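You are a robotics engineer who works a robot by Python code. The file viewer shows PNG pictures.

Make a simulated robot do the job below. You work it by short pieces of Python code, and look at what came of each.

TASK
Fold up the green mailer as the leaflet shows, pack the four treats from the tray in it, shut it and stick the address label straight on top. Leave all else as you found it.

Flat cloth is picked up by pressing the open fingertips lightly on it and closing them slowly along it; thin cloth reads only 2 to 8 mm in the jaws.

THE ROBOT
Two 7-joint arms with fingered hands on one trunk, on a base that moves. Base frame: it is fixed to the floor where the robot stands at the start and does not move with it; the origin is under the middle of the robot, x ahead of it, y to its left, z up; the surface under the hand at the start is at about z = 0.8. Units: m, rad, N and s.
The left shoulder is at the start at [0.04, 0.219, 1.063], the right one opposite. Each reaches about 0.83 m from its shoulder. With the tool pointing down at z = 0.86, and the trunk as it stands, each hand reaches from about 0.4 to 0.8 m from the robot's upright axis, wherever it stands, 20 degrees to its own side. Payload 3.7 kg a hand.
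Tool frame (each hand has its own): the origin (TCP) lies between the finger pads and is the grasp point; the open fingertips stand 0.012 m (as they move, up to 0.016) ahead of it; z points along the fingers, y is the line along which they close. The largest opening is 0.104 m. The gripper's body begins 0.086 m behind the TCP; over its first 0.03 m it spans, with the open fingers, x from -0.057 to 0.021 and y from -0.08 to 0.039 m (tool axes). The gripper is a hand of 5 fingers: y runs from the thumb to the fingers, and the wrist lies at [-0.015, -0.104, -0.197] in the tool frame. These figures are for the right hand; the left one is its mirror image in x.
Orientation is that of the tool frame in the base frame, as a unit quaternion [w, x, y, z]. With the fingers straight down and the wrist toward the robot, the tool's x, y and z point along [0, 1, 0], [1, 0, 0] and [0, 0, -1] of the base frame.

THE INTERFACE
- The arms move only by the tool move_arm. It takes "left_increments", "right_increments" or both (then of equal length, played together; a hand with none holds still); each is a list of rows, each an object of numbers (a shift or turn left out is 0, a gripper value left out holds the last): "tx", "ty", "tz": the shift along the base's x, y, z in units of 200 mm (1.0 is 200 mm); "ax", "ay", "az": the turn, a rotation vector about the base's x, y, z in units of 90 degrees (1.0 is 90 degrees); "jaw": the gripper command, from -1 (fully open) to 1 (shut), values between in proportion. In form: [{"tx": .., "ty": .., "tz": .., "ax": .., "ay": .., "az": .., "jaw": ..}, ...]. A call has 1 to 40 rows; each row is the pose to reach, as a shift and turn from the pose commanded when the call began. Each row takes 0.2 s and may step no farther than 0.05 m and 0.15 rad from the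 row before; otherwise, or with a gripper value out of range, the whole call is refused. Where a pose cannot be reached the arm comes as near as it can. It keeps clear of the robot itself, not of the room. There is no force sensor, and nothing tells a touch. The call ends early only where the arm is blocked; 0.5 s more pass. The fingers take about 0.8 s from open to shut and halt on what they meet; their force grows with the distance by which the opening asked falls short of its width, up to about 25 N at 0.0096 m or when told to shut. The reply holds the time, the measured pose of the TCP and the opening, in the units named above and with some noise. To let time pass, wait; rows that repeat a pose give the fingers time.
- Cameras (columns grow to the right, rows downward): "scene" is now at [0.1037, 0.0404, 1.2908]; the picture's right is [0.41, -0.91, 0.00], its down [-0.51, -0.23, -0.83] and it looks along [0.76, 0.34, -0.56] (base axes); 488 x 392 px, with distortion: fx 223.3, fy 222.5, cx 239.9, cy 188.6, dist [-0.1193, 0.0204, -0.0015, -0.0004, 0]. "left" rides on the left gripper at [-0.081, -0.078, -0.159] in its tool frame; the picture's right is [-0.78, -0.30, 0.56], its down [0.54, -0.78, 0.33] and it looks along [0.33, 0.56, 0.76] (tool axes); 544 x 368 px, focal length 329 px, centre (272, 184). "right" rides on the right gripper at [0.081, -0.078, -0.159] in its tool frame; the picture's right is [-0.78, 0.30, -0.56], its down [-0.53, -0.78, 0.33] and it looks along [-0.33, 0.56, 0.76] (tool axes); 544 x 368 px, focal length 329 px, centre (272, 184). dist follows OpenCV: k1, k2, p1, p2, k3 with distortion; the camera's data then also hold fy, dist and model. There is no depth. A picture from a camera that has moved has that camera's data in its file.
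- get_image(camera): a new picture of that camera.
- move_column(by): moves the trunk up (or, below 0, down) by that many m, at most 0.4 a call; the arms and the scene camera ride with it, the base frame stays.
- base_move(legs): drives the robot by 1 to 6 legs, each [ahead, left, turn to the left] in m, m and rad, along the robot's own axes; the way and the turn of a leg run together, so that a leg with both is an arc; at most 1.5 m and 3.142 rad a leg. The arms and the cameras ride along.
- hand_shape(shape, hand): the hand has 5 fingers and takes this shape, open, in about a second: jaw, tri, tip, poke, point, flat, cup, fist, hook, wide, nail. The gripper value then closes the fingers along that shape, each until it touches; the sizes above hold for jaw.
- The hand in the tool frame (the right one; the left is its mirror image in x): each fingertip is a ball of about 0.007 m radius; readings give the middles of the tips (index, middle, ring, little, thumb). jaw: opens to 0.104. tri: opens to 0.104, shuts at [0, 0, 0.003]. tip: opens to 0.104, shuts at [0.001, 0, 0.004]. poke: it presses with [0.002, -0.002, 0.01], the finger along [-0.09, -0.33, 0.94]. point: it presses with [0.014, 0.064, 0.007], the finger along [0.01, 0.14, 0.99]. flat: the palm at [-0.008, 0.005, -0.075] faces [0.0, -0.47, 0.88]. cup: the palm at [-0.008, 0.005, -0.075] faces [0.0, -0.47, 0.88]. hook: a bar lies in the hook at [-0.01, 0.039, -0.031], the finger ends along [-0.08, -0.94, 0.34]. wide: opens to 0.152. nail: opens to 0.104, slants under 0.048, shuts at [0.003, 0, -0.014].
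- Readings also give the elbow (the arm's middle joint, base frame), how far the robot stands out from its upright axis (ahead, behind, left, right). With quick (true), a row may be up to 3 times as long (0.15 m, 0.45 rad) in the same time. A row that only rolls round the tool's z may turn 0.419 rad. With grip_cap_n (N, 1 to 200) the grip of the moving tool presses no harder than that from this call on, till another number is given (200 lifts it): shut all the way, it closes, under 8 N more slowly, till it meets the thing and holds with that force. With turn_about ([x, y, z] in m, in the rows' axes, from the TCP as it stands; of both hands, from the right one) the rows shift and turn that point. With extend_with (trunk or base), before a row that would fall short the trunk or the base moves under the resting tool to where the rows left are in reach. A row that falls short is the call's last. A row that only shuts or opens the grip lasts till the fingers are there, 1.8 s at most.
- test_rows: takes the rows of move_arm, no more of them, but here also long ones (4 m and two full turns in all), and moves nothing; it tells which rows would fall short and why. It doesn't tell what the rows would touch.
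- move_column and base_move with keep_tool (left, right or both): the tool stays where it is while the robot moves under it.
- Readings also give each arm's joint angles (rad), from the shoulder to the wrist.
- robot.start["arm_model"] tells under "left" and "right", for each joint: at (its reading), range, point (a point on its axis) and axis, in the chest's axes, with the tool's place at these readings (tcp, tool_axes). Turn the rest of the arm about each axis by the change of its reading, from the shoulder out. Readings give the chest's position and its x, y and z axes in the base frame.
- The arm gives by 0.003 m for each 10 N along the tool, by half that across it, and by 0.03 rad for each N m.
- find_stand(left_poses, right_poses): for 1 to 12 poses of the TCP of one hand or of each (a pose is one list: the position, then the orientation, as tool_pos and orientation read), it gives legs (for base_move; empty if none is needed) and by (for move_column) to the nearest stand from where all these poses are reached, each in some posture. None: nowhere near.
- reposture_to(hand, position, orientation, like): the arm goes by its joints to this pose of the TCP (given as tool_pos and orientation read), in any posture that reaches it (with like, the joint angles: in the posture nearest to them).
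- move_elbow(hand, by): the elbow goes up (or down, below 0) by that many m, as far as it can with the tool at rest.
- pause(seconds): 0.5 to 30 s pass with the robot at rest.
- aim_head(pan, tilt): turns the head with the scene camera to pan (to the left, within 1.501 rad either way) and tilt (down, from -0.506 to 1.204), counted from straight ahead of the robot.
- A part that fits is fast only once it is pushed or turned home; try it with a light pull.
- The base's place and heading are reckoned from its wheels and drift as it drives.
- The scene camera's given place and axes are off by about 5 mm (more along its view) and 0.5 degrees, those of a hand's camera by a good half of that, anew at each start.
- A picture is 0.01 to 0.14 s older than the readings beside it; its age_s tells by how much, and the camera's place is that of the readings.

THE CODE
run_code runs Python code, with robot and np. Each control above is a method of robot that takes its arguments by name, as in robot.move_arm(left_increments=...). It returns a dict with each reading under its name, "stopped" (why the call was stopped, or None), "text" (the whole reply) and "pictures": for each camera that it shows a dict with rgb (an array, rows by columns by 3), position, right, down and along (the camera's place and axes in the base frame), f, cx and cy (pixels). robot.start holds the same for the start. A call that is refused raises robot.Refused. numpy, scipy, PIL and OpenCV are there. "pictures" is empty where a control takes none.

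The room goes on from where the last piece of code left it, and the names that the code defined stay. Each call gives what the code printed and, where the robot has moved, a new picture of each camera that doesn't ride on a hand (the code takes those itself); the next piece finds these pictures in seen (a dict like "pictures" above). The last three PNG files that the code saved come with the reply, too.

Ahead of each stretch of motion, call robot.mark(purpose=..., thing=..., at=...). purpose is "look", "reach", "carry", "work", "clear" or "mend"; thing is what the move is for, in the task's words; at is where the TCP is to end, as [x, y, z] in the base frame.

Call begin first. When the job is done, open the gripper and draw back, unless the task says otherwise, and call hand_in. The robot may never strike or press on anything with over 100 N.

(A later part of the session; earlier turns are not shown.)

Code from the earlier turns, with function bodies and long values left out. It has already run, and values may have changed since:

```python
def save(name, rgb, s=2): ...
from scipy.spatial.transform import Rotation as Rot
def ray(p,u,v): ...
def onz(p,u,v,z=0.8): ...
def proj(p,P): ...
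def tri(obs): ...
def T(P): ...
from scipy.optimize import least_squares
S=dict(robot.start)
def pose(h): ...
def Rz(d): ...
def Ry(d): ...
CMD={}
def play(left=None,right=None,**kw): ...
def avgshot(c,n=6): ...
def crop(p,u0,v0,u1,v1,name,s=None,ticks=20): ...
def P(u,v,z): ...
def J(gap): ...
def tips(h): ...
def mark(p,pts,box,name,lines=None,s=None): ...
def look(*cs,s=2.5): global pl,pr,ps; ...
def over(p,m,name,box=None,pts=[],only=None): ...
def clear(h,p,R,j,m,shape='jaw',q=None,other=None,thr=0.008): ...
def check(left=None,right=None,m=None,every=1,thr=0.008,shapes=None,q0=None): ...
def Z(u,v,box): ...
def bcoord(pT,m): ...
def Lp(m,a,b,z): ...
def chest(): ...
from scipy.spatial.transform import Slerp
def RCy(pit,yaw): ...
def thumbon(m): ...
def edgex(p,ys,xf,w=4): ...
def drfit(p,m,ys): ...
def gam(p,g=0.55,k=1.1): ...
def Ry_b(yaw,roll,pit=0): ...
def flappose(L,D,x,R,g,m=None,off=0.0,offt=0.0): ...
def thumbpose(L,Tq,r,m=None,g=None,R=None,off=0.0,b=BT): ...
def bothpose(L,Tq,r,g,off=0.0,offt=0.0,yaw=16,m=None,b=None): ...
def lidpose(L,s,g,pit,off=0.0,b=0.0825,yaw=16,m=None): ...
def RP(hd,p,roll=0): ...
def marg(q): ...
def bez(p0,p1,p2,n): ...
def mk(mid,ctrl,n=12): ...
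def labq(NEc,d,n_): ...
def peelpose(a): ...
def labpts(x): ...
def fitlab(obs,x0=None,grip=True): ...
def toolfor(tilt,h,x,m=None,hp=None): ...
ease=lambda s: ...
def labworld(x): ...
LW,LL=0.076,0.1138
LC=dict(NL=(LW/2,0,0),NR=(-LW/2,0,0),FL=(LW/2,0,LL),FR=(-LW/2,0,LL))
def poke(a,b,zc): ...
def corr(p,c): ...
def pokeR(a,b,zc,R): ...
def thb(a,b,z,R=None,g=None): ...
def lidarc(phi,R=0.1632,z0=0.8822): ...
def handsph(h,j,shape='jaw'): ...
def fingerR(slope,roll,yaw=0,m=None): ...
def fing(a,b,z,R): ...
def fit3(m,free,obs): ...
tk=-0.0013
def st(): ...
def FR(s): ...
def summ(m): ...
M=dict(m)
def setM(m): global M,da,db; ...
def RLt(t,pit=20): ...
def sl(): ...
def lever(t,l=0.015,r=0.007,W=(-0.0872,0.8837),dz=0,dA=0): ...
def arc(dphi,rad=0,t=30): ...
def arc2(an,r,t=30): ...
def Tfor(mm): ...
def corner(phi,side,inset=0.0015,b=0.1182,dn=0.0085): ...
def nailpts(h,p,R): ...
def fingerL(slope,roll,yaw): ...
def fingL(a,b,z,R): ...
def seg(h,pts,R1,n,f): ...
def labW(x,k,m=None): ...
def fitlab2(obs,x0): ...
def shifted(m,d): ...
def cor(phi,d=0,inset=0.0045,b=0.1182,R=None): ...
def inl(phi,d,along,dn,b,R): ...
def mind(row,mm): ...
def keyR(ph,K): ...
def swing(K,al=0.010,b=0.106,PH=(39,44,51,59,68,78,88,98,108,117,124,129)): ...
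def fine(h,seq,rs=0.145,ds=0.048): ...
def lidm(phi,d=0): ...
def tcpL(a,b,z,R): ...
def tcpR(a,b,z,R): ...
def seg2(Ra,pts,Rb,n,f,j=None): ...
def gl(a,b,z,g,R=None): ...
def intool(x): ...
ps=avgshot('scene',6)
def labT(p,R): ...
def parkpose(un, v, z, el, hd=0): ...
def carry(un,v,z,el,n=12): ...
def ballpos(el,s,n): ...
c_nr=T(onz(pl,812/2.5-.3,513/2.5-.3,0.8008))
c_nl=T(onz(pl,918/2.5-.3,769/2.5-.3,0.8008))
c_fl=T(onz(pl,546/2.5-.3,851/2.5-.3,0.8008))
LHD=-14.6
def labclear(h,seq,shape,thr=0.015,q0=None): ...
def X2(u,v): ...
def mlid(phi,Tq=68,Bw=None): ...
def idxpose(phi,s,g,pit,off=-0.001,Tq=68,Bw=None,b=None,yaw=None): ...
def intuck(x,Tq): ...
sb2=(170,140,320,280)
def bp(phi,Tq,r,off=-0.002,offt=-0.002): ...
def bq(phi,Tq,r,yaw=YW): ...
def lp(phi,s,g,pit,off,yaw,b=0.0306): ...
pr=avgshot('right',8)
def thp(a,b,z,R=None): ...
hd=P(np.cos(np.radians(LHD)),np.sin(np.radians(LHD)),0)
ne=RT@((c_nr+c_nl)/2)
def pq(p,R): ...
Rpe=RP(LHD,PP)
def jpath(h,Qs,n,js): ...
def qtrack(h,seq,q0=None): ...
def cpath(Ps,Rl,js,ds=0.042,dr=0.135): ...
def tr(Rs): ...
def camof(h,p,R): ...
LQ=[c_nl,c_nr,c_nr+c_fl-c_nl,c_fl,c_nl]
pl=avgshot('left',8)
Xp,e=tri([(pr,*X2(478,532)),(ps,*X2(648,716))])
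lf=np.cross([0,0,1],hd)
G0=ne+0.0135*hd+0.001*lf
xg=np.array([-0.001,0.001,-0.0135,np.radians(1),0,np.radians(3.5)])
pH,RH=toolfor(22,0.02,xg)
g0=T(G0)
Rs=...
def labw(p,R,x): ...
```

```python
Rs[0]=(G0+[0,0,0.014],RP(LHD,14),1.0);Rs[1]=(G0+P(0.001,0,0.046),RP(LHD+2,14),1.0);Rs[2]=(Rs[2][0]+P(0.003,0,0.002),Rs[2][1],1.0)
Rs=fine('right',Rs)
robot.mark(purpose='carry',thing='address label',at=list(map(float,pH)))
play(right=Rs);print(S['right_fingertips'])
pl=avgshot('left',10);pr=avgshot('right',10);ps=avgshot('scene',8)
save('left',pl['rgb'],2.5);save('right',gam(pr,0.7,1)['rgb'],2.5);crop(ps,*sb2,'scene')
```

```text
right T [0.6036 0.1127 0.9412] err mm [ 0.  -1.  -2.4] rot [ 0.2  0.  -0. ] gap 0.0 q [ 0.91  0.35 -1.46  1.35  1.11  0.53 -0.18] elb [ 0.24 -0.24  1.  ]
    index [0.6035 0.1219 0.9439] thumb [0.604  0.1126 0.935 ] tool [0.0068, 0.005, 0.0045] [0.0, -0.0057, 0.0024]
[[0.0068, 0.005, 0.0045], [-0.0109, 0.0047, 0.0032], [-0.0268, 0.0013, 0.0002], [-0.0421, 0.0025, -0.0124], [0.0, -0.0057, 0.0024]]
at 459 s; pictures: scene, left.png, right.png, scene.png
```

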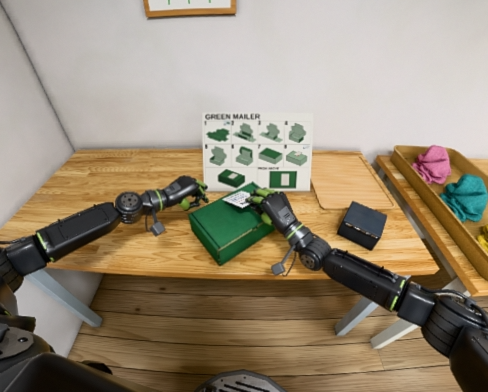

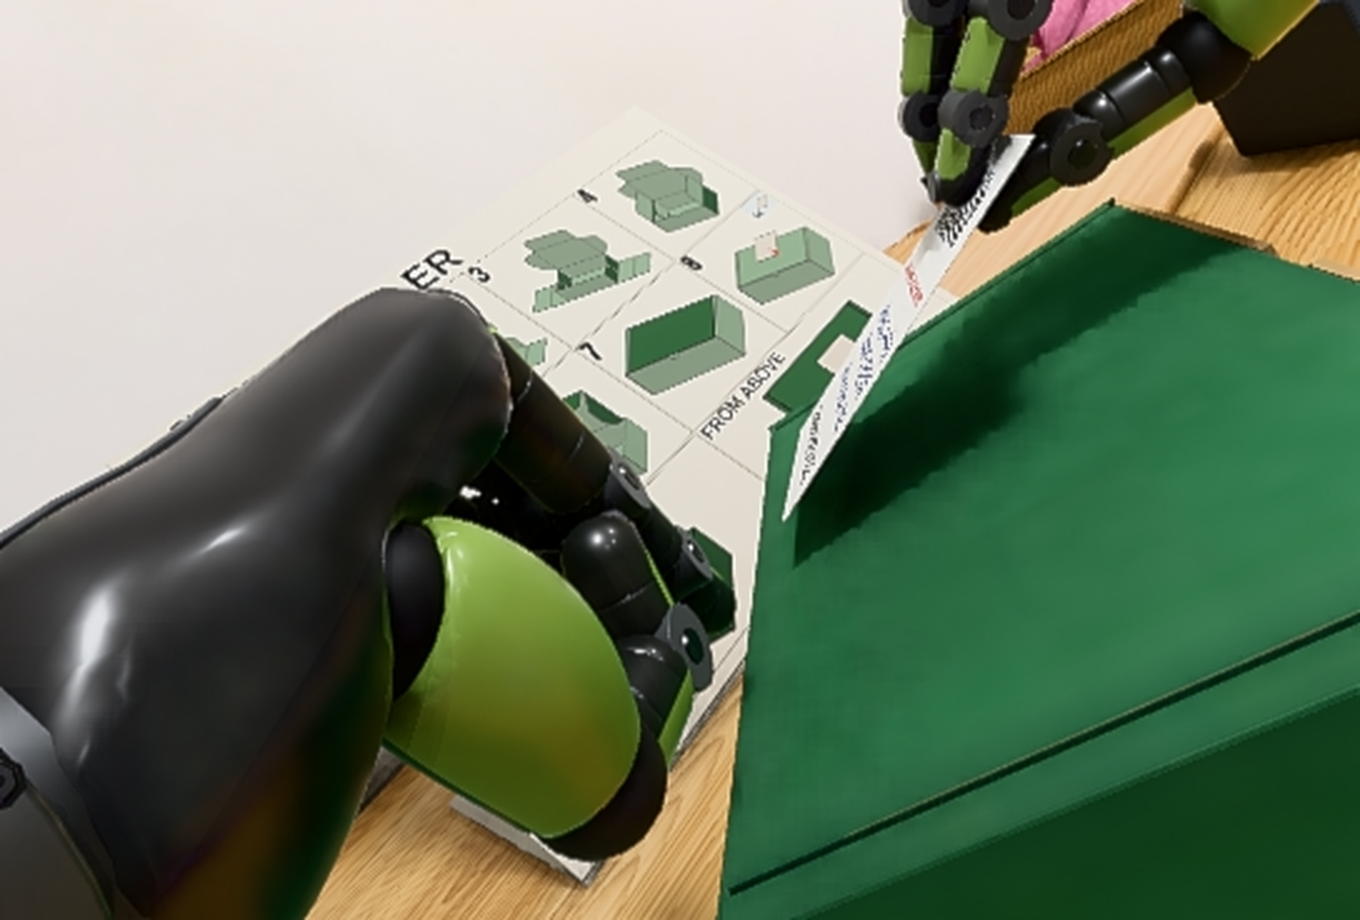

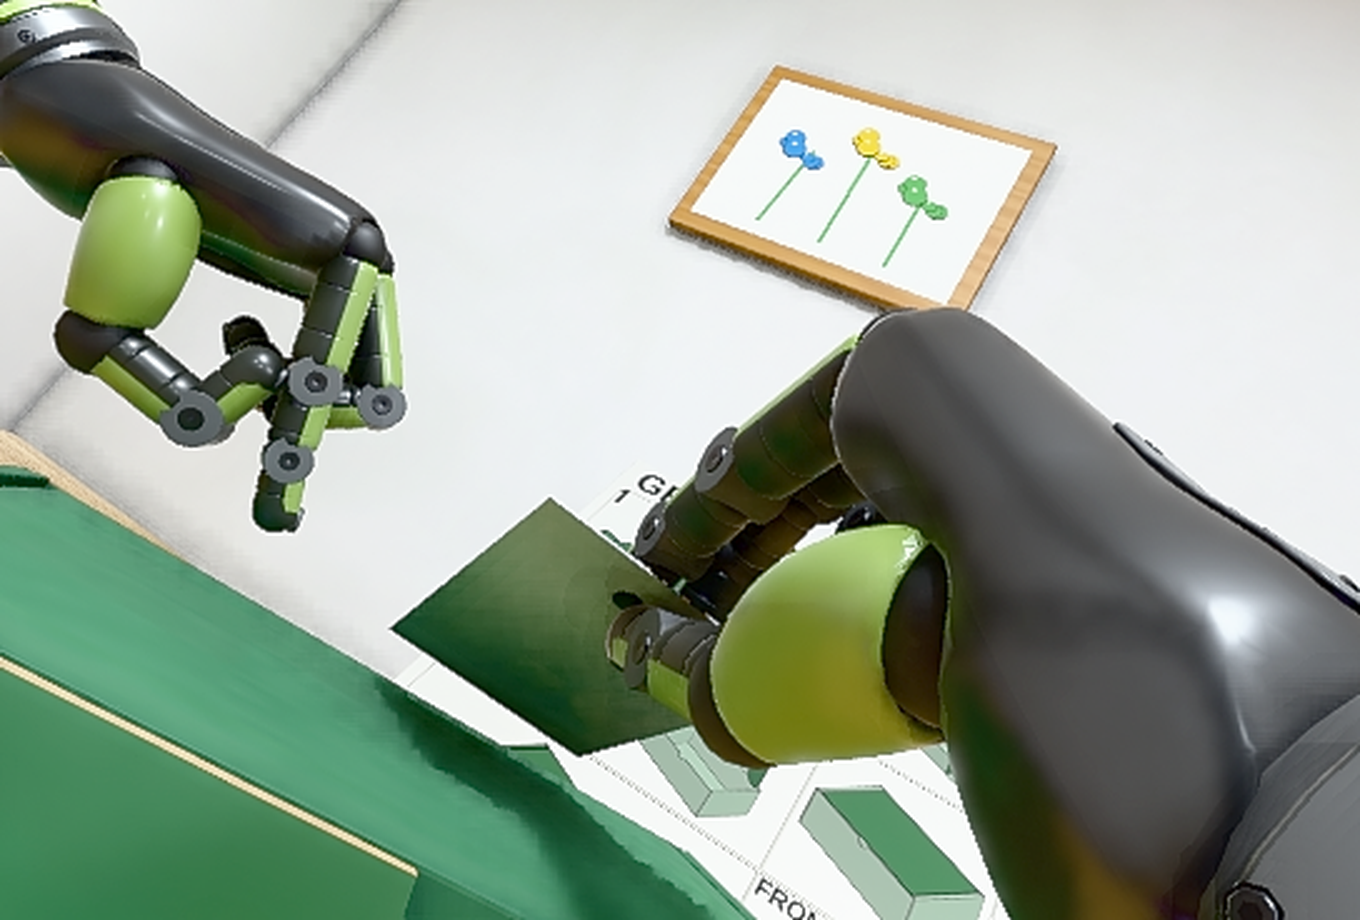

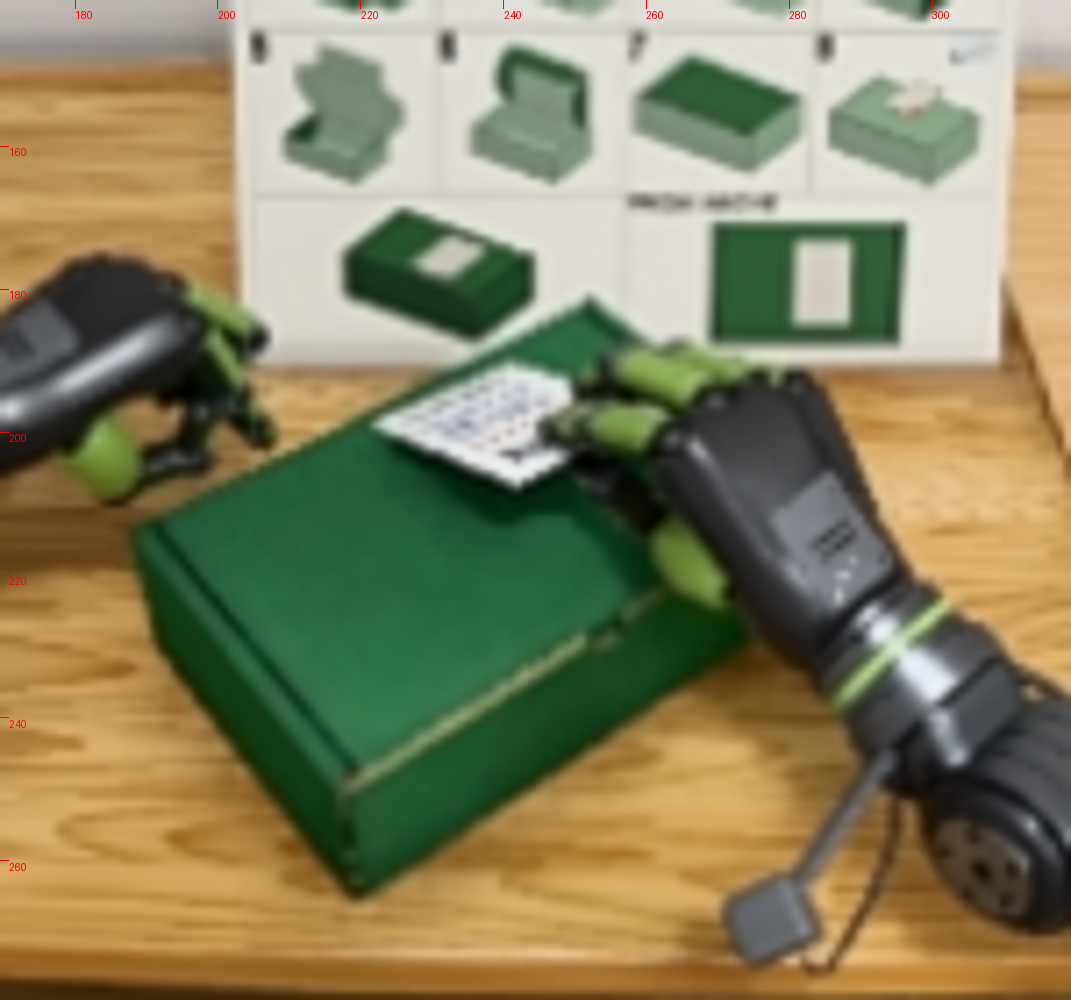

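```python
bL=(300,30,470,220);bR=(140,185,310,320)
crop(gam(pl,0.7,1),*bL,'a',ticks=10);crop(gam(pr,0.6,1),*bR,'b',ticks=10);over(gam(pr,0.6,1),M,'c',box=(0,160,340,368),only=['L','F','Rl','Rr'])
```

```text
at 459 s; pictures: a.png, b.png, c.png
```

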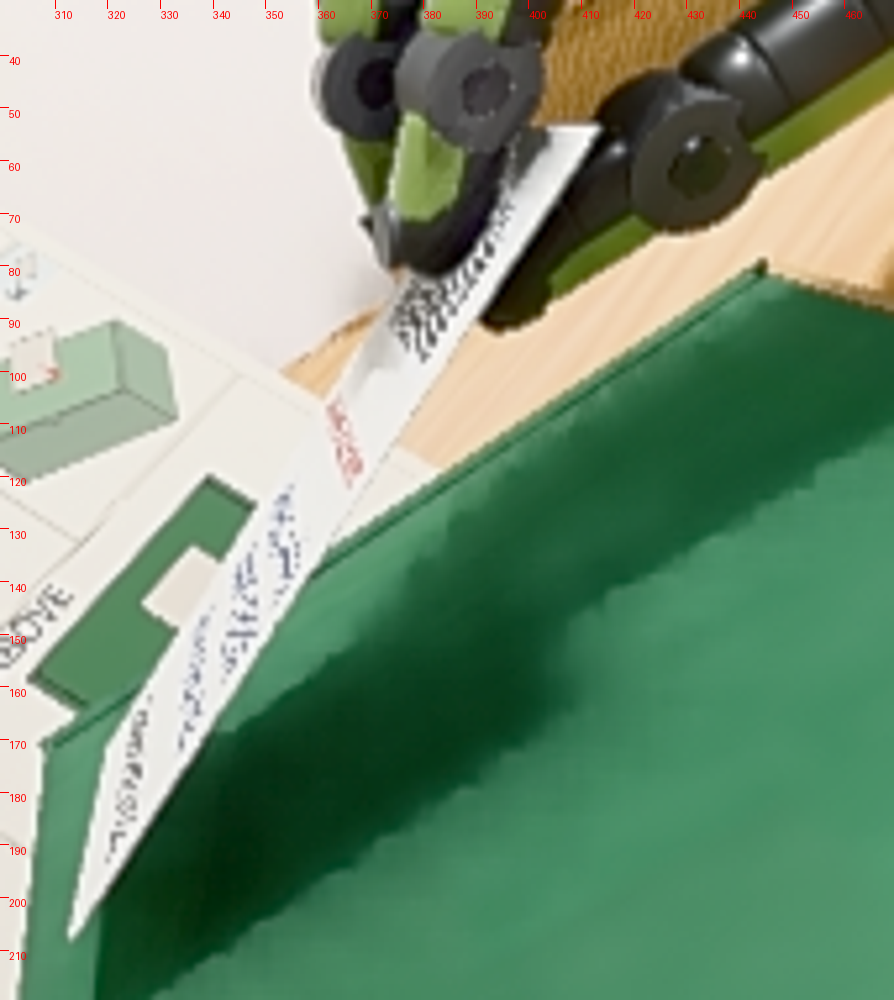

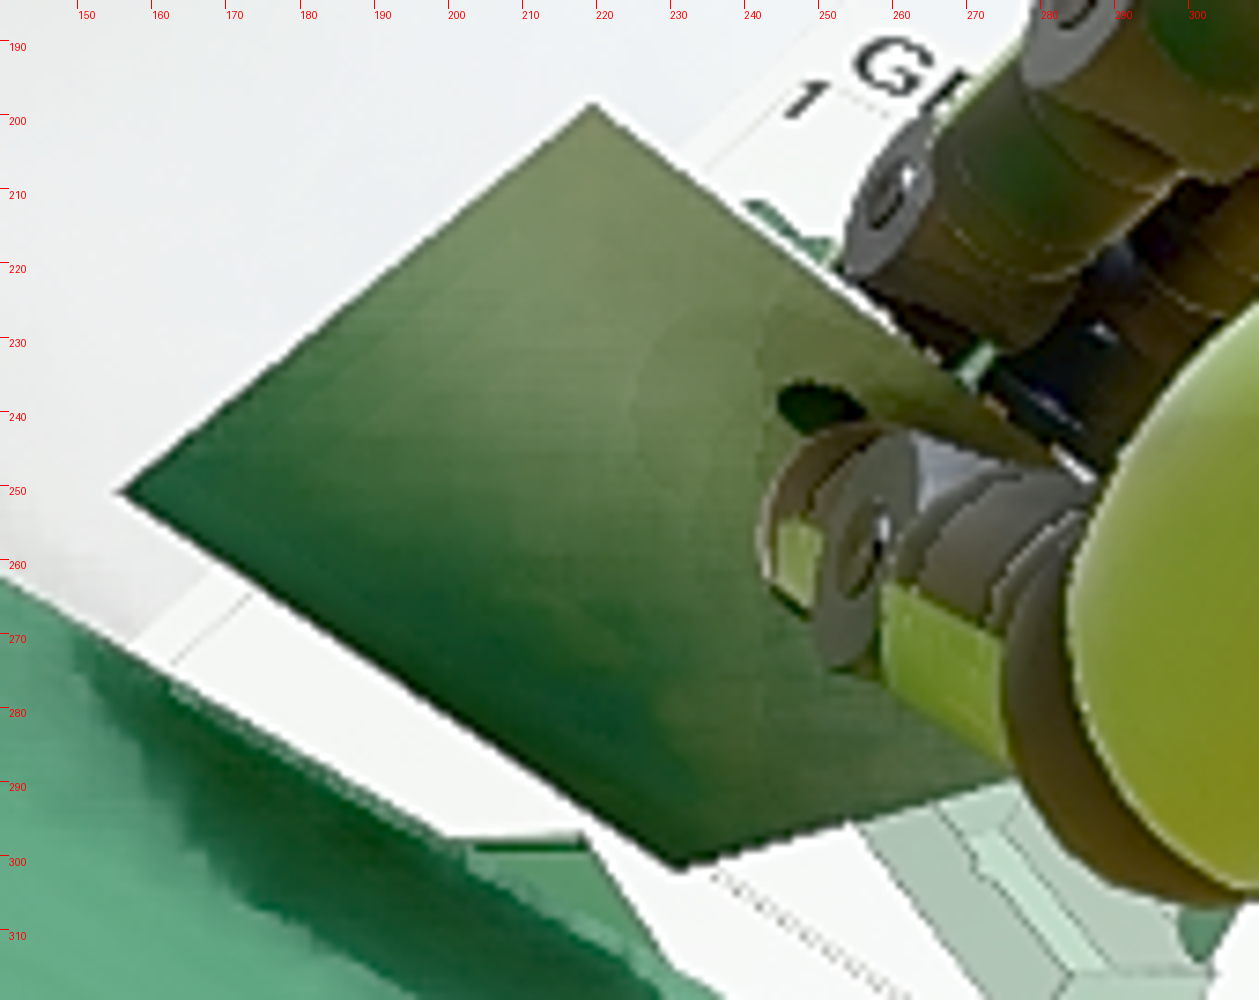

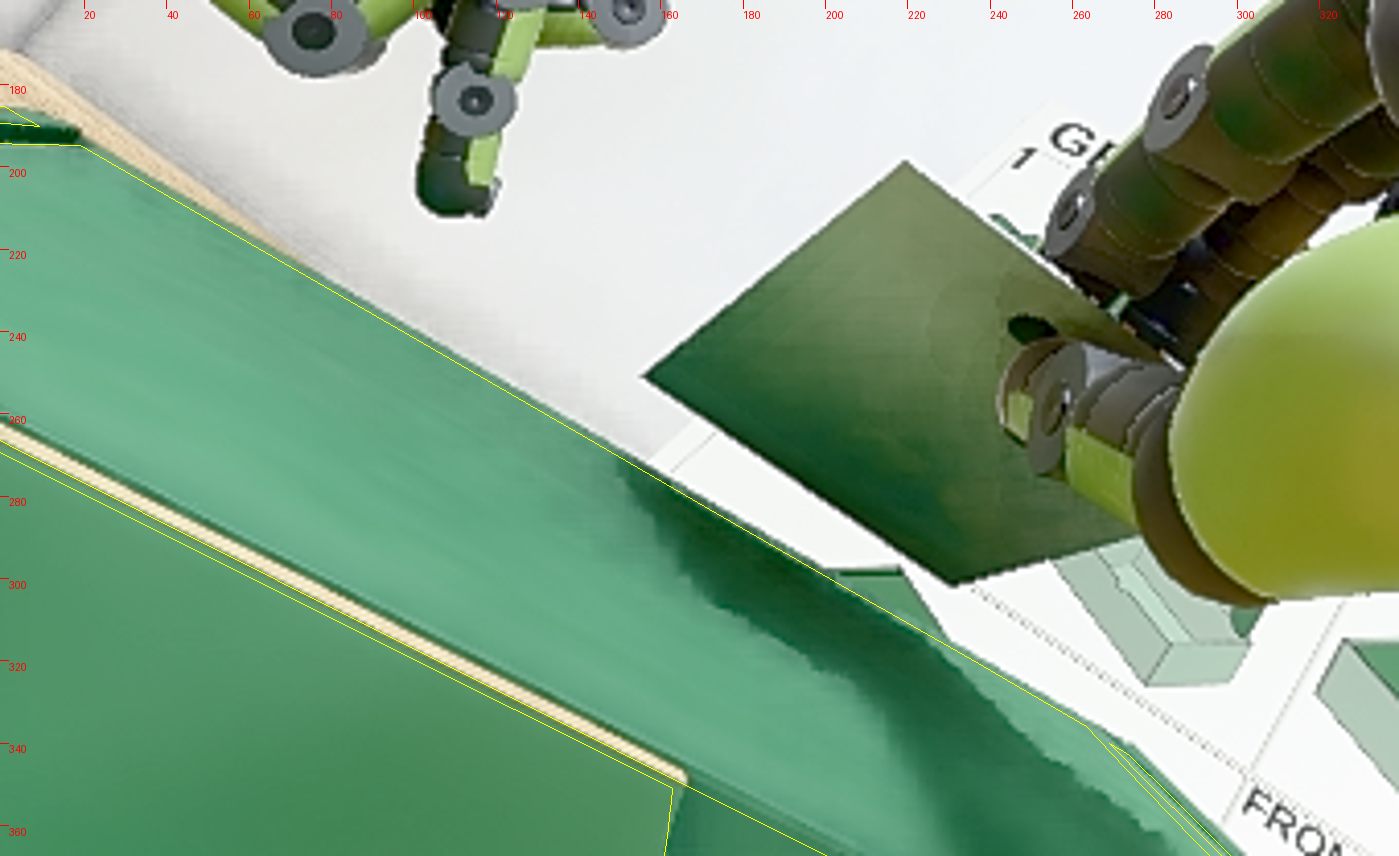

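```python
obs=[(pr,'NL',*Z(593,103,bR)),(pr,'FL',*Z(118,491,bR)),(pr,'FR',*Z(680,872,bR)),(pr,'NLNR',*Z(1040,440,bR)),(pr,'FRNR',*Z(1000,785,bR)),
(pl,'NL',*Z(602,125,bL)),(pl,'FL',*Z(68,942,bL)),(pl,'FR',*Z(105,750,bL)),(pl,'FRNR',*Z(330,400,bL)),(pl,'NLNR',*Z(550,126,bL))]
xl=fitlab(obs,xg)
bc=(0,160,340,368)
ob=[(pl,'F',(-0.1643,-0.1255,0),None,Z(765,262,bL)),(pl,'L',(0.1645,-0.1165,tk),None,Z(46,748,bL)),(pl,'L',(0.1645,0.1165,tk),None,X2(731,892)),(pl,'L',(0.17,0.1165,tk),(0.32,0.1165,tk),X2(1355,610)),(pl,'L',(0.17,-0.1165,tk),(0.32,-0.1165,tk),Z(600,375,bL)),(pl,'F',(-0.1643,-0.011,0),None,X2(1270,245)),(pl,'F',(-0.1643,0.011,0),None,X2(1313,266)),
(pr,'L',(0.1645,0.1165,tk),None,Z(84,143,bc)),(pr,'L',(0.1645,0.1,tk),(0.1645,-0.1,tk),Z(620,455,bc)),(pr,'L',(0.1645,0.1,tk),(0.1645,-0.1,tk),Z(1040,695,bc)),(pr,'F',(-0.1643,0.011,0),None,Z(686,778,bc)),(pr,'F',(-0.1643,0.1,0),(-0.1643,-0.1,0),Z(10,433,bc)),(pr,'Sr',(0.083,-0.213,0),None,Z(1130,743,bc)),
(ps,'Sl',(0.083,0.213,0),None,Z(132,533,sb2)),(ps,'Sr',(0.083,-0.213,0),None,Z(591,297,sb2)),(ps,'base',(-0.0823,0.129,0),None,Z(357,899,sb2))]
m=fit3(dict(M,B=90,L=90,F=89),['u','v','th','z','L','F'],ob);summ(m)
W=np.array([bcoord(w,m) for w in labw(*pose('right'),xl)]);print(W.round(4));print('yaw',np.degrees(np.arctan2(*(W[2]+W[3]-W[0]-W[1])[[1,0]])),'tilt',np.degrees(np.arcsin((W[0]+W[1]-W[2]-W[3])[2]/2/LL)),'roll',np.degrees((W[2]-W[3])[2]/LW))
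print(bcoord(tips('right')[4],m))
```

```text
t [-0.0001  0.002  -0.0123] rot deg [ 3.5 -1.5  7. ] res [ 0.3 -0.4 -0.5 -0.3 -0.   0.2 -0.3 -0.4  0.4  0.8 -0.  -0.4  0.3 -0.3  0.4 -0.1 -1.1]
   NL [0.5724 0.1359 0.9493]
   NR [0.6184 0.0756 0.9456]
   FL [0.6533 0.2007 0.9024]
   FR [0.6994 0.1404 0.8987]
{'u': 0.6159, 'v': 0.149, 'th': 40.0951, 'z': 0.802, 'L': 90.2861, 'F': 91.7805} [-0.1  1.9 -0.4  1.5 -1.1 -2.3  1.1 -1.7 -1.4  1.1  0.9 -1.8  0.6 -2.6  2.2  1.4 -2.2  0.7 -1.8 -0.1  1.2  0.3  1.  -0.1  0.7  1.4  2.3]
lid edge [-0.0775  0.      0.887 ] wall [-0.0784  0.      0.8853] hinge [0.081  0.     0.8865] R [-0.0269 -0.0128  0.9439] L [0.074  0.0646 0.9143]
[[-0.0417  0.018   0.9493]
 [-0.0453 -0.0578  0.9456]
 [ 0.062   0.0154  0.9024]
 [ 0.0584 -0.0604  0.8987]]
yaw -1.4421835520844686 tilt 24.329691951536606 roll 2.7946527813652775
[-0.0325 -0.0202  0.935 ]
at 459 s; pictures: none, as the robot has not moved
```

```python
setM(dict(m,F=90.5,L=90));ZL=0.887
err=pose('right')[0]-CMD['right']['p'];print(T(err))
pD,RD=toolfor(18.5,0.001,xl);pD=pD-err*0.8
sp=Slerp([0,1],Rot.from_matrix([CMD['right']['R'],RD]));pc=CMD['right']['p']
Rs=[(pc+(pD-pc)*s,sp(t).as_matrix(),1.0) for s,t in((0.3,0.5),(0.6,0.9),(0.85,1),(1,1))]
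for p,R,j in Rs:W=np.array([bcoord(w,M) for w in labw(p+err*0.8,R,xl)]);print(W[2].round(4),W[3].round(4),clear('right',p+err*.8,R,j,M,'jaw',thr=0.012))
robot.mark(purpose='carry',thing='address label',at=list(map(float,pD)))
play(right=Rs);print(S['right_fingertips'],bcoord(tips('right')[4],M))
pl=avgshot('left',10);pr=avgshot('right',10);bL=(300,50,480,240)
crop(gam(pl,0.7,1),*bL,'a',ticks=10);crop(gam(pr,0.6,1),*bR,'b',ticks=10)
print(np.array([bcoord(w,M) for w in labw(*pose('right'),xl)]).round(4))
```

```text
[ 0.     -0.001  -0.0024]
[0.061  0.0168 0.8998] [ 0.0592 -0.0591  0.898 ] 
[0.0596 0.0181 0.8963] [ 0.0592 -0.0579  0.8959] 
[0.058  0.0184 0.8914] [ 0.058  -0.0576  0.8914] F:th_ 8 | L:th_ 8 | T:th_ 8
[0.0569 0.0185 0.888 ] [ 0.0569 -0.0575  0.888 ] F:th_ 5 | L:th_ 4 | T:th_ 4
right T [0.5975 0.1082 0.92  ] err mm [-0.4 -1.3 -0.9] rot [ 0.1  0.  -0.2] gap 0.0 q [ 0.92  0.31 -1.56  1.19  0.96  0.77 -0.05] elb [ 0.24 -0.22  1.  ]
    index [0.5956 0.1173 0.9233] thumb [0.5986 0.1083 0.9139] tool [0.0075, 0.0053, 0.0036] [0.0, -0.0057, 0.0024]
[[0.0075, 0.0053, 0.0036], [-0.0105, 0.0044, 0.0036], [-0.0269, 0.0033, 0.0012], [-0.0421, 0.0025, -0.0124], [0.0, -0.0057, 0.0024]] [-0.0395 -0.02    0.9139]
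[[-0.0515  0.0185  0.9252]
 [-0.0517 -0.0575  0.9251]
 [ 0.0564  0.0182  0.8891]
 [ 0.0562 -0.0578  0.889 ]]
at 461 s; pictures: scene, a.png, b.png
```

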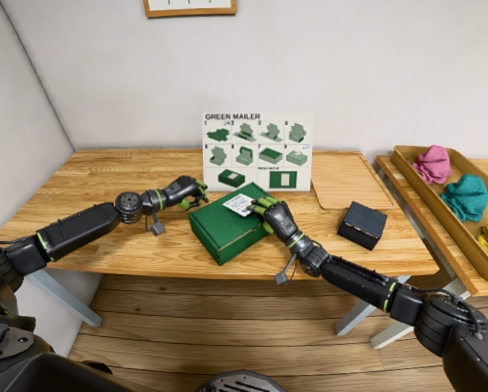

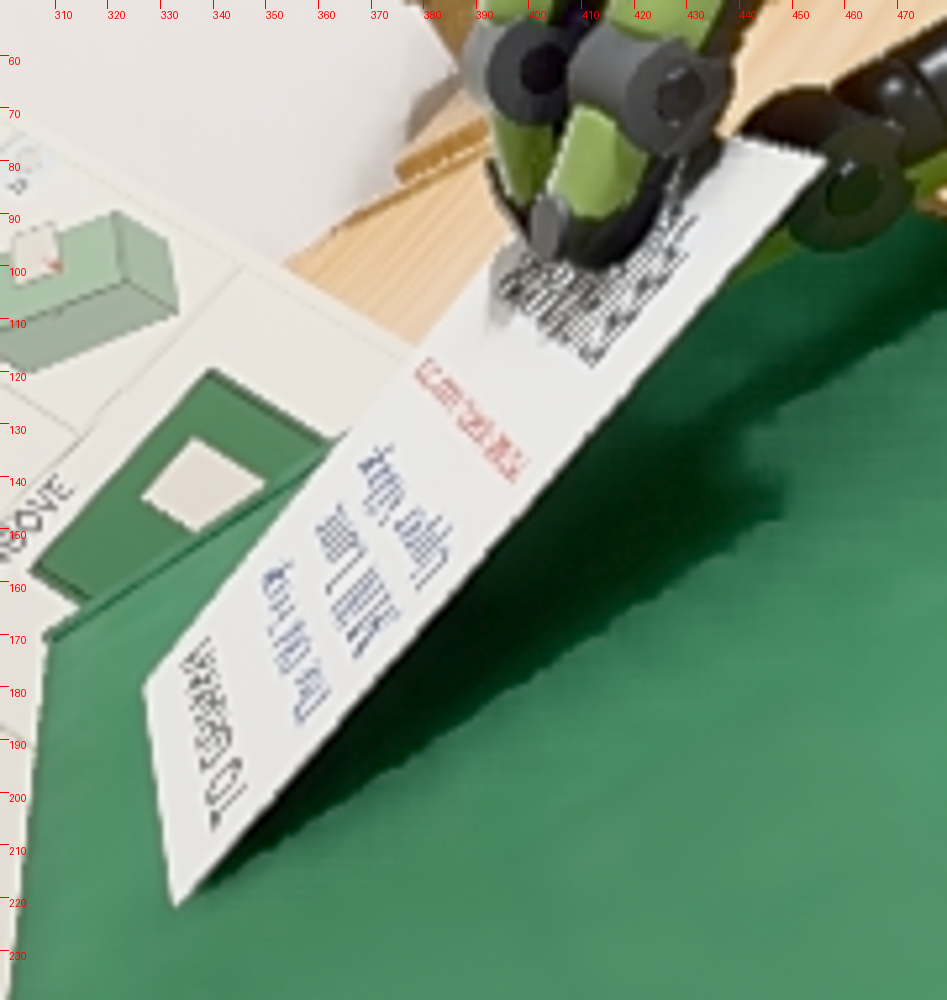

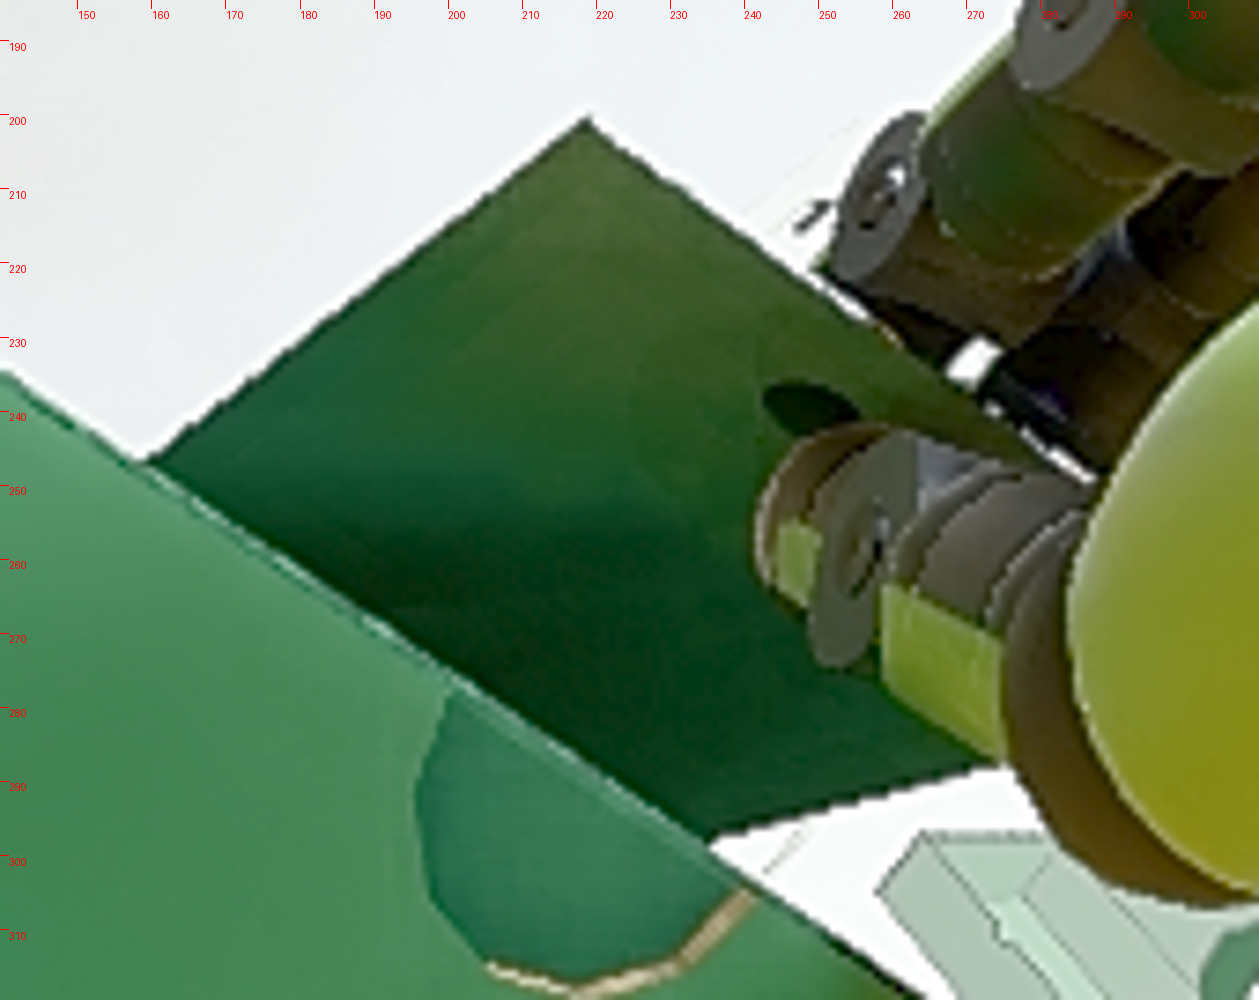

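```python
obs=[(pr,'NL',*Z(586,117,bR)),(pr,'NLFL',*Z(146,461,bR)),(pr,'NLNR',*Z(1030,440,bR)),(pr,'FRNR',*Z(1000,766,bR)),(pr,'FRNR',*Z(708,841,bR)),
(pl,'NL',*Z(828,158,bL)),(pl,'FL',*Z(174,910,bL)),(pl,'FR',*Z(143,684,bL)),(pl,'FRNR',*Z(417,345,bL)),(pl,'NLNR',*Z(735,137,bL))]
xl2=fitlab(obs,xl)
def lrep(W):print(W.round(4));print('yaw',np.degrees(np.arctan2(*(W[2]+W[3]-W[0]-W[1])[[1,0]])).round(1),'tilt',np.degrees(np.arcsin((W[0]+W[1]-W[2]-W[3])[2]/2/LL)).round(1),'roll',np.degrees((W[2]-W[3])[2]/LW).round(1))
lrep(np.array([bcoord(w,M) for w in labw(*pose('right'),xl2)]))
print('cam',bcoord(T(pr['position']),M))
# lid's front edge and hinge line as seen edge-on by the right camera
for u,v in ((10,372),(440,675),(900,975)):
    o=bcoord(T(pr['position']),M);d=Rz(M['th']).T@T(ray(pr,*Z(u,v,bR)));print((o+d*(-0.0785-o[0])/d[0]).round(4))
for k,(u,v) in (('FL',(174,910)),('FR',(143,684)),('NL',(828,158))):print(k,[bcoord(T(onz(pl,*Z(u,v,bL),z)),M).round(4) for z in (0.886,0.889)])
```

```text
t [-0.0005 -0.     -0.012 ] rot deg [ 3.2 -0.8  4.6] res [ 0.2 -0.1 -0.6  0.7  0.1  0.  -0.3  1.   0.5 -0.8  0.1  0.1 -0.1  0.2  0.8]
   NL [0.5641 0.1286 0.9218]
   NR [0.6143 0.0716 0.9245]
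   FL [0.6461 0.1991 0.8862]
   FR [0.6963 0.142  0.8889]
[[-0.0527  0.0178  0.9218]
 [-0.0511 -0.0582  0.9245]
 [ 0.0554  0.0188  0.8862]
 [ 0.057  -0.0571  0.8889]]
yaw 0.6 tilt 18.2 roll -2.0
cam [-0.2188  0.0445  0.8795]
[-0.0785  0.0389  0.8853]
[-0.0785  0.0102  0.8848]
[-0.0785 -0.0232  0.8854]
FL [array([0.056, 0.019, 0.886]), array([0.0542, 0.0253, 0.889 ])]
FR [array([ 0.059 , -0.0662,  0.886 ]), array([ 0.0571, -0.0573,  0.889 ])]
NL [array([-0.082 , -0.1023,  0.886 ]), array([-0.0796, -0.0923,  0.889 ])]
at 461 s; pictures: none, as the robot has not moved
```

```python
ZL=0.886;AF=0.0565;BTH=-0.020
def psi(g):return np.interp(g,[0,.055,.104],[29,17,0])
def ac_for(pit,g,h,d0=0.0144,rho0=-32,r=0.0075):
    sg=pit-psi(g);t=15.
    for _ in range(20):
        rho=sg-t
        if rho<-4:d=d0-r*np.radians(rho-rho0);ang=np.radians(t)
        else:d=d0-r*np.radians(-4-rho0);ang=np.radians(sg+4)
        ea,ez=-d*np.cos(ang)+r*np.sin(ang),d*np.sin(ang)+r*np.cos(ang);t=np.degrees(np.arcsin((h+ez)/LL))
    return AF-LL*np.cos(np.radians(t))-ea,t,h+ez,sg
def thumbrow(a,h,pit,g,roll=0,yaw=0,b=None,e=None):
    R=RP(M['th']+yaw,pit,roll);return (Lp(M,a,BTH if b is None else b,ZL+h)-R@np.array([0,-g/2-0.008,0.003])-(err if e is None else e),R,J(g))
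err=pose('right')[0]-CMD['right']['p']
print(np.degrees(Rot.from_matrix(RP(M['th'],15).T@CMD['right']['R']).as_rotvec()))
Rs=[]
for pit,g,h,ro,yw in ((15.5,0.005,0.0262,-7,1.3),(18,0.012,0.025,-6,1.2),(22,0.021,0.023,-5,1),(27,0.03,0.0205,-4,0.8),(33,0.03,0.018,-3,0.6)):
    a,t,he,sg=ac_for(pit,g,h);Rs.append(thumbrow(a,h,pit,g,ro,yw));print(round(a,4),round(t,1),round(he,4),round(sg,1),bcoord(T(Rs[-1][0]),M).round(4),clear('right',Rs[-1][0]+err,*Rs[-1][1:],M,'jaw',thr=0.012))
print(bcoord(T(CMD['right']['p']),M),np.degrees(Rot.from_matrix(Rs[0][1]@CMD['right']['R'].T).magnitude()),tr(Rs))
```

```text
[ 0.0282  1.7094 -6.9424]
-0.0397 19.6 0.0381 -12.4 [-0.0387 -0.018   0.924 ] F:th_ 8 | L:th_ 7 | T:th_ 7
-0.0407 18.7 0.0365 -8.4 [-0.0381 -0.0178  0.9261] F:th_ 10 | L:th_ 9 | T:th_ 9
-0.0421 17.4 0.034 -2.4 [-0.0369 -0.0176  0.9281] L:th_ 10 | T:th_ 11
-0.0438 15.7 0.0309 4.5 [-0.035  -0.0176  0.9292] L:th 11,th_ 11 | T:th_ 11
-0.0453 14.2 0.028 10.5 [-0.0342 -0.018   0.9258] L:th 8,th_ 9 | T:th_ 11
[-0.0392 -0.0187  0.9209] 0.704328170285399 every row is in reach
at 461 s; pictures: scene
```

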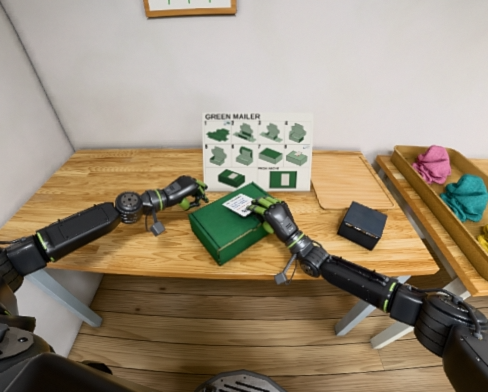

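```python
Rs=[]
for pit,g,h,ro,yw in ((15.5,0.005,0.024,-7,1.3),(18,0.012,0.0228,-6,1.2),(22,0.021,0.0212,-5,1),(27,0.03,0.0195,-4,0.8),(33,0.03,0.018,-3,0.6)):
    a,t,he,sg=ac_for(pit,g,h);Rs.append(thumbrow(a,h,pit,g,ro,yw))
robot.mark(purpose='work',thing='address label, let down onto the lid',at=list(map(float,Rs[-1][0])))
play(right=Rs)
bL=(300,50,490,240);bR=(140,185,310,320)
def lk():
    global pl,pr
    pl=avgshot('left',8);pr=avgshot('right',8);crop(gam(pl,0.7,1),*bL,'a',ticks=10);crop(gam(pr,0.6,1),*bR,'b',ticks=10);print('thumb',bcoord(tips('right')[4],M).round(4),'tool',S['right_fingertips'][4])
lk()
```

```text
right T [0.6007 0.1112 0.9247] err mm [-0.5 -2.  -1.1] rot [ 0.1 -0.1 -0.3] gap 0.0282 q [ 0.88  0.38 -1.33  1.46  1.28  0.2  -0.38] elb [ 0.23 -0.24  0.99]
    index [0.6081 0.1263 0.9406] thumb [0.5923 0.1046 0.9046] tool [0.0056, 0.022, 0.0043] [0.0016, -0.0226, 0.0019]
thumb [-0.0466 -0.0188  0.9046] tool [0.0016, -0.0226, 0.0019]
at 462 s; pictures: scene, a.png, b.png
```

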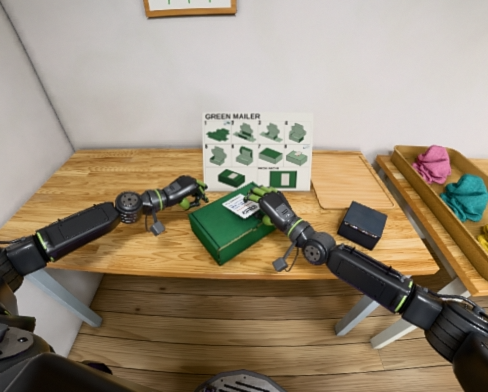

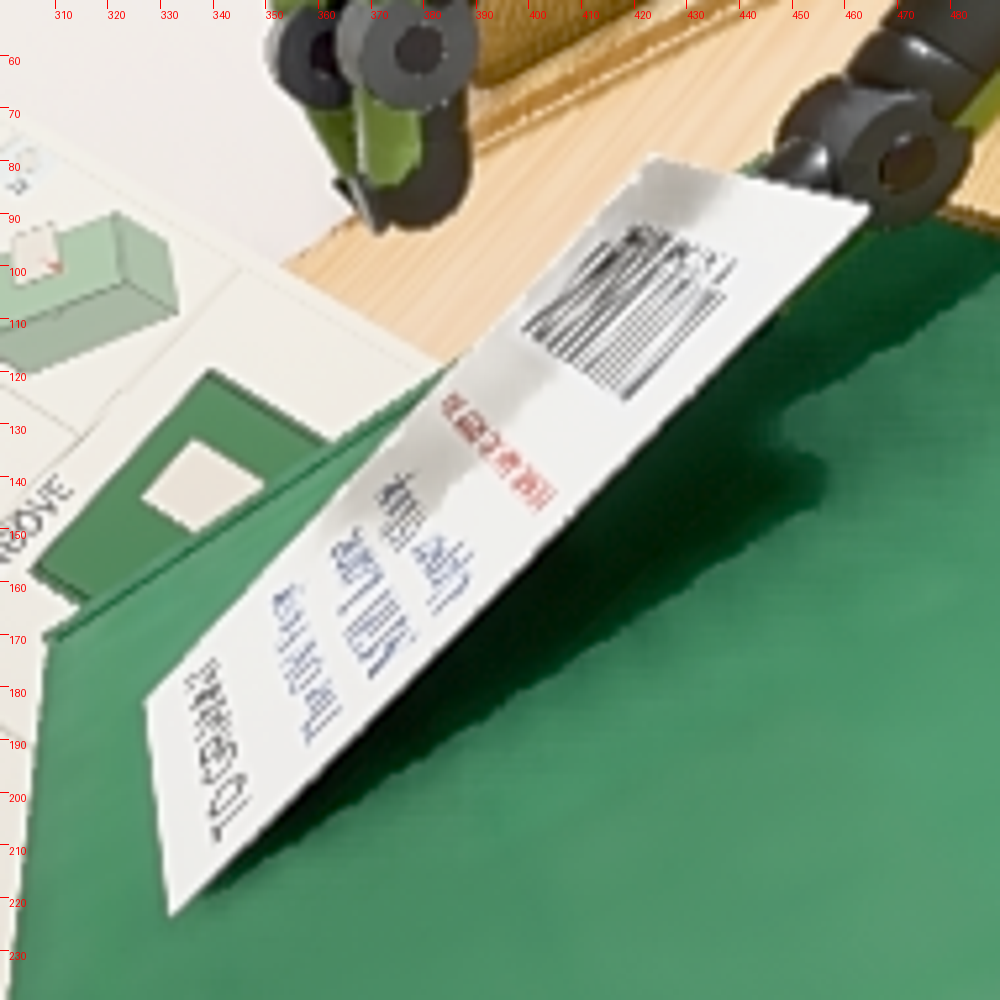

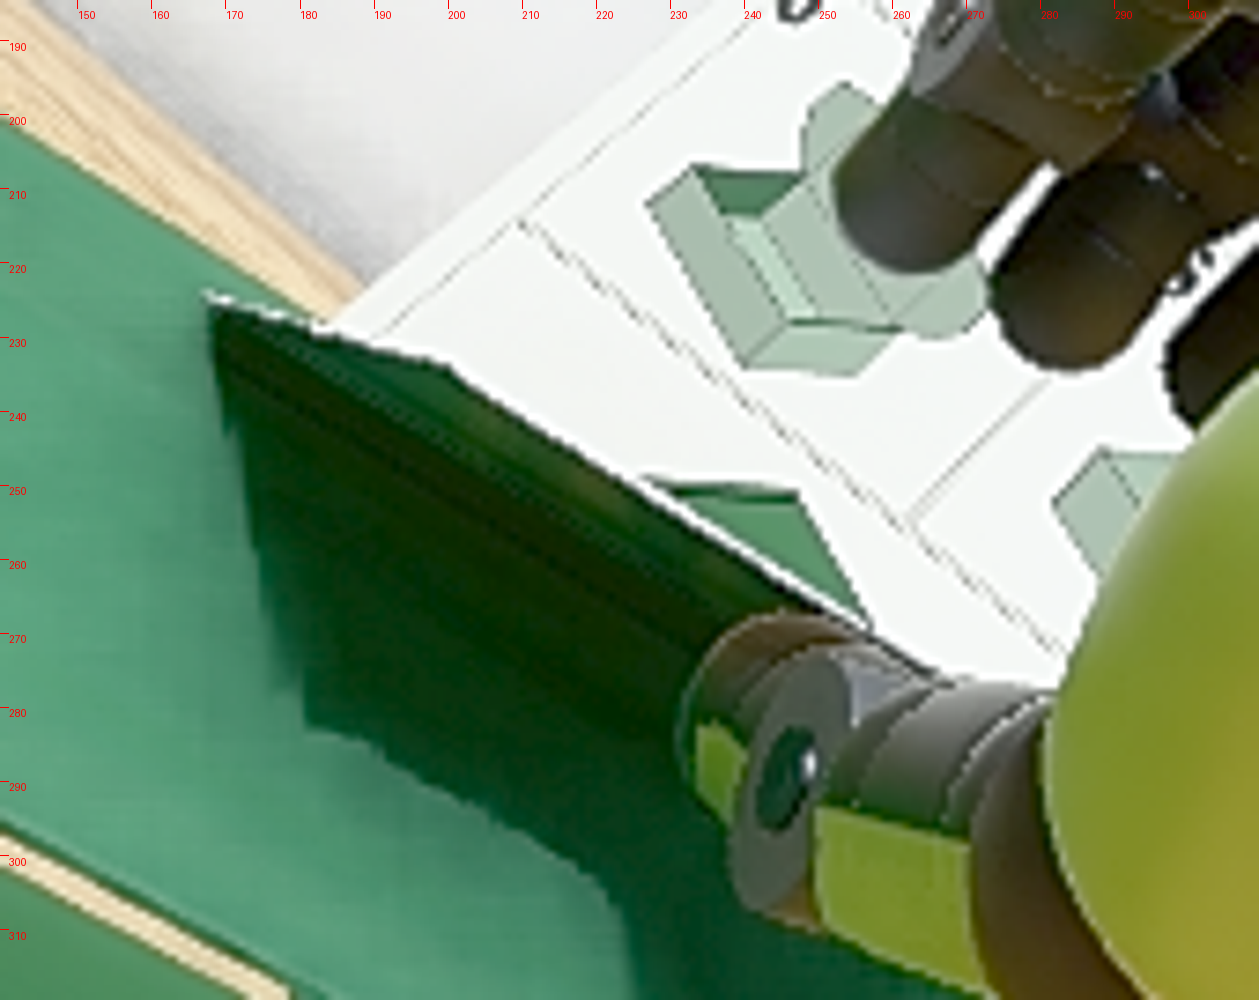

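```python
def fitL(obs,x0=None):
    # far edge on the lid: x = a,b of far-edge middle, yaw, tilt, lid z
    def W(x,k):
        l=np.array(LC[k]);R=Rz(x[2])@Ry(x[3]);return Lp(M,*(np.array([x[0],x[1],x[4]])+R@[l[2]-LL,l[0],0]))
    def f(x):
        r=[]
        for p,k,u,v in obs:
            if len(k)==2:r+=list(proj(p,W(x,k))-[u,v])
            else:o=p['position'];n=np.cross(W(x,k[:2])-o,W(x,k[2:])-o);r.append(p['f']*(ray(p,u,v)@n)/np.linalg.norm(n))
        return np.r_[r,(x[4]-0.8863)/0.001]
    s=least_squares(f,[0.057,-0.02,0,12,0.886] if x0 is None else x0,x_scale=[.001,.001,1,1,.001]);x=s.x
    ne_=bcoord(T((W(x,'NL')+W(x,'NR'))/2),M);th_=bcoord(tips('right')[4],M)
    print('far',x[[0,1,4]].round(4),'yaw %.1f tilt %.1f'%(x[2],x[3]),'near',ne_.round(4),'edge-ball',(ne_-th_).round(4),s.fun.round(1));return x
x=fitL([(pl,'NL',*Z(871,207,bL)),(pl,'FL',*Z(169,918,bL)),(pl,'FR',*Z(144,699,bL)),(pl,'NR',*Z(648,154,bL)),(pr,'NL',*Z(447,366,bR)),(pr,'FL',*Z(203,294,bR)),(pr,'NLNR',*Z(810,597,bR))])
```

```text
far [ 0.057  -0.0179  0.8863] yaw 1.2 tilt 14.3 near [-0.0532 -0.0203  0.9145] edge-ball [-0.0066 -0.0015  0.0099] [-0.3  1.   0.3 -0.9  0.7  0.5  1.   0.5  0.7 -0.1 -0.5 -0.7  0.6  0. ]
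at 462 s; pictures: none, as the robot has not moved
```

```python
err=pose('right')[0]-CMD['right']['p'];Rs=[]
for pit,g,h,ro,yw,b in ((38,0.03,0.0165,-2,0.4,-0.0198),(43,0.03,0.015,-1,0.2,-0.0194),(48,0.03,0.0136,0,0,-0.019),(52,0.03,0.0125,0,0,-0.0186),(56,0.03,0.0115,0,0,-0.0184)):
    a,t,he,sg=ac_for(pit,g,h,d0=0.0132);Rs.append(thumbrow(a,h,pit,g,ro,yw,b));print(round(a,4),round(t,1),round(he,4),round(sg,1),clear('right',Rs[-1][0]+err,*Rs[-1][1:],M,'jaw',thr=0.006))
Q,E=qtrack('right',Rs);print(Q.round(2),tr(Rs))
```

```text
-0.0476 13.6 0.0268 15.5 
-0.0488 13.1 0.0258 20.5 L:th 5
-0.05 12.6 0.0248 25.5 L:th 4
-0.0509 12.2 0.024 29.5 L:th 3
-0.0519 11.8 0.0233 33.5 L:th 2,th_ 6
[[ 0.67  0.28 -0.97  1.49  1.23 -0.15 -0.57]
 [ 0.59  0.18 -0.79  1.51  0.99 -0.38 -0.45]
 [ 0.58  0.14 -0.73  1.53  0.84 -0.52 -0.34]
 [ 0.6   0.12 -0.72  1.53  0.78 -0.62 -0.28]
 [ 0.63  0.1  -0.72  1.52  0.74 -0.7  -0.23]] every row is in reach
at 462 s; pictures: scene
```

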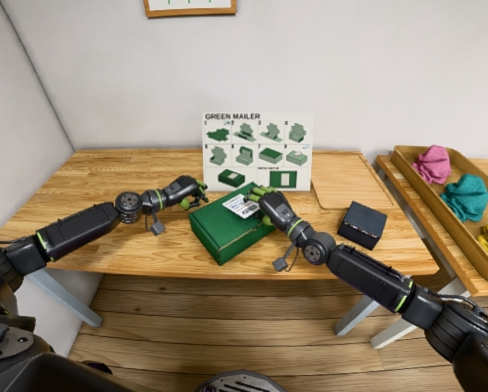

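```python
Rs=[]
for s in np.linspace(0,1,10)[1:]:
    pit=33+23*s;h=0.0186-0.0071*s;a,t,he,sg=ac_for(pit,0.03,h,d0=0.0132);Rs.append(thumbrow(a,h,pit,0.03,-3*max(0,1-1.6*s),0.6*max(0,1-1.6*s),-0.020+0.0016*s))
robot.mark(purpose='work',thing='address label, let down onto the lid',at=list(map(float,Rs[-1][0])))
play(right=Rs);lk()
```

```text
right T [0.6005 0.1142 0.9141] err mm [-1.3 -0.5  0.1] rot [-0.1 -0.  -0.2] gap 0.0288 q [ 0.64  0.12 -0.74  1.53  0.74 -0.7  -0.22] elb [ 0.21 -0.16  0.94]
    index [0.6128 0.1317 0.9228] thumb [0.5876 0.1023 0.8986] tool [0.0056, 0.022, 0.0043] [-0.0008, -0.0232, 0.0031]
thumb [-0.0517 -0.0175  0.8986] tool [-0.0008, -0.0232, 0.0031]
at 465 s; pictures: scene, a.png, b.png
```

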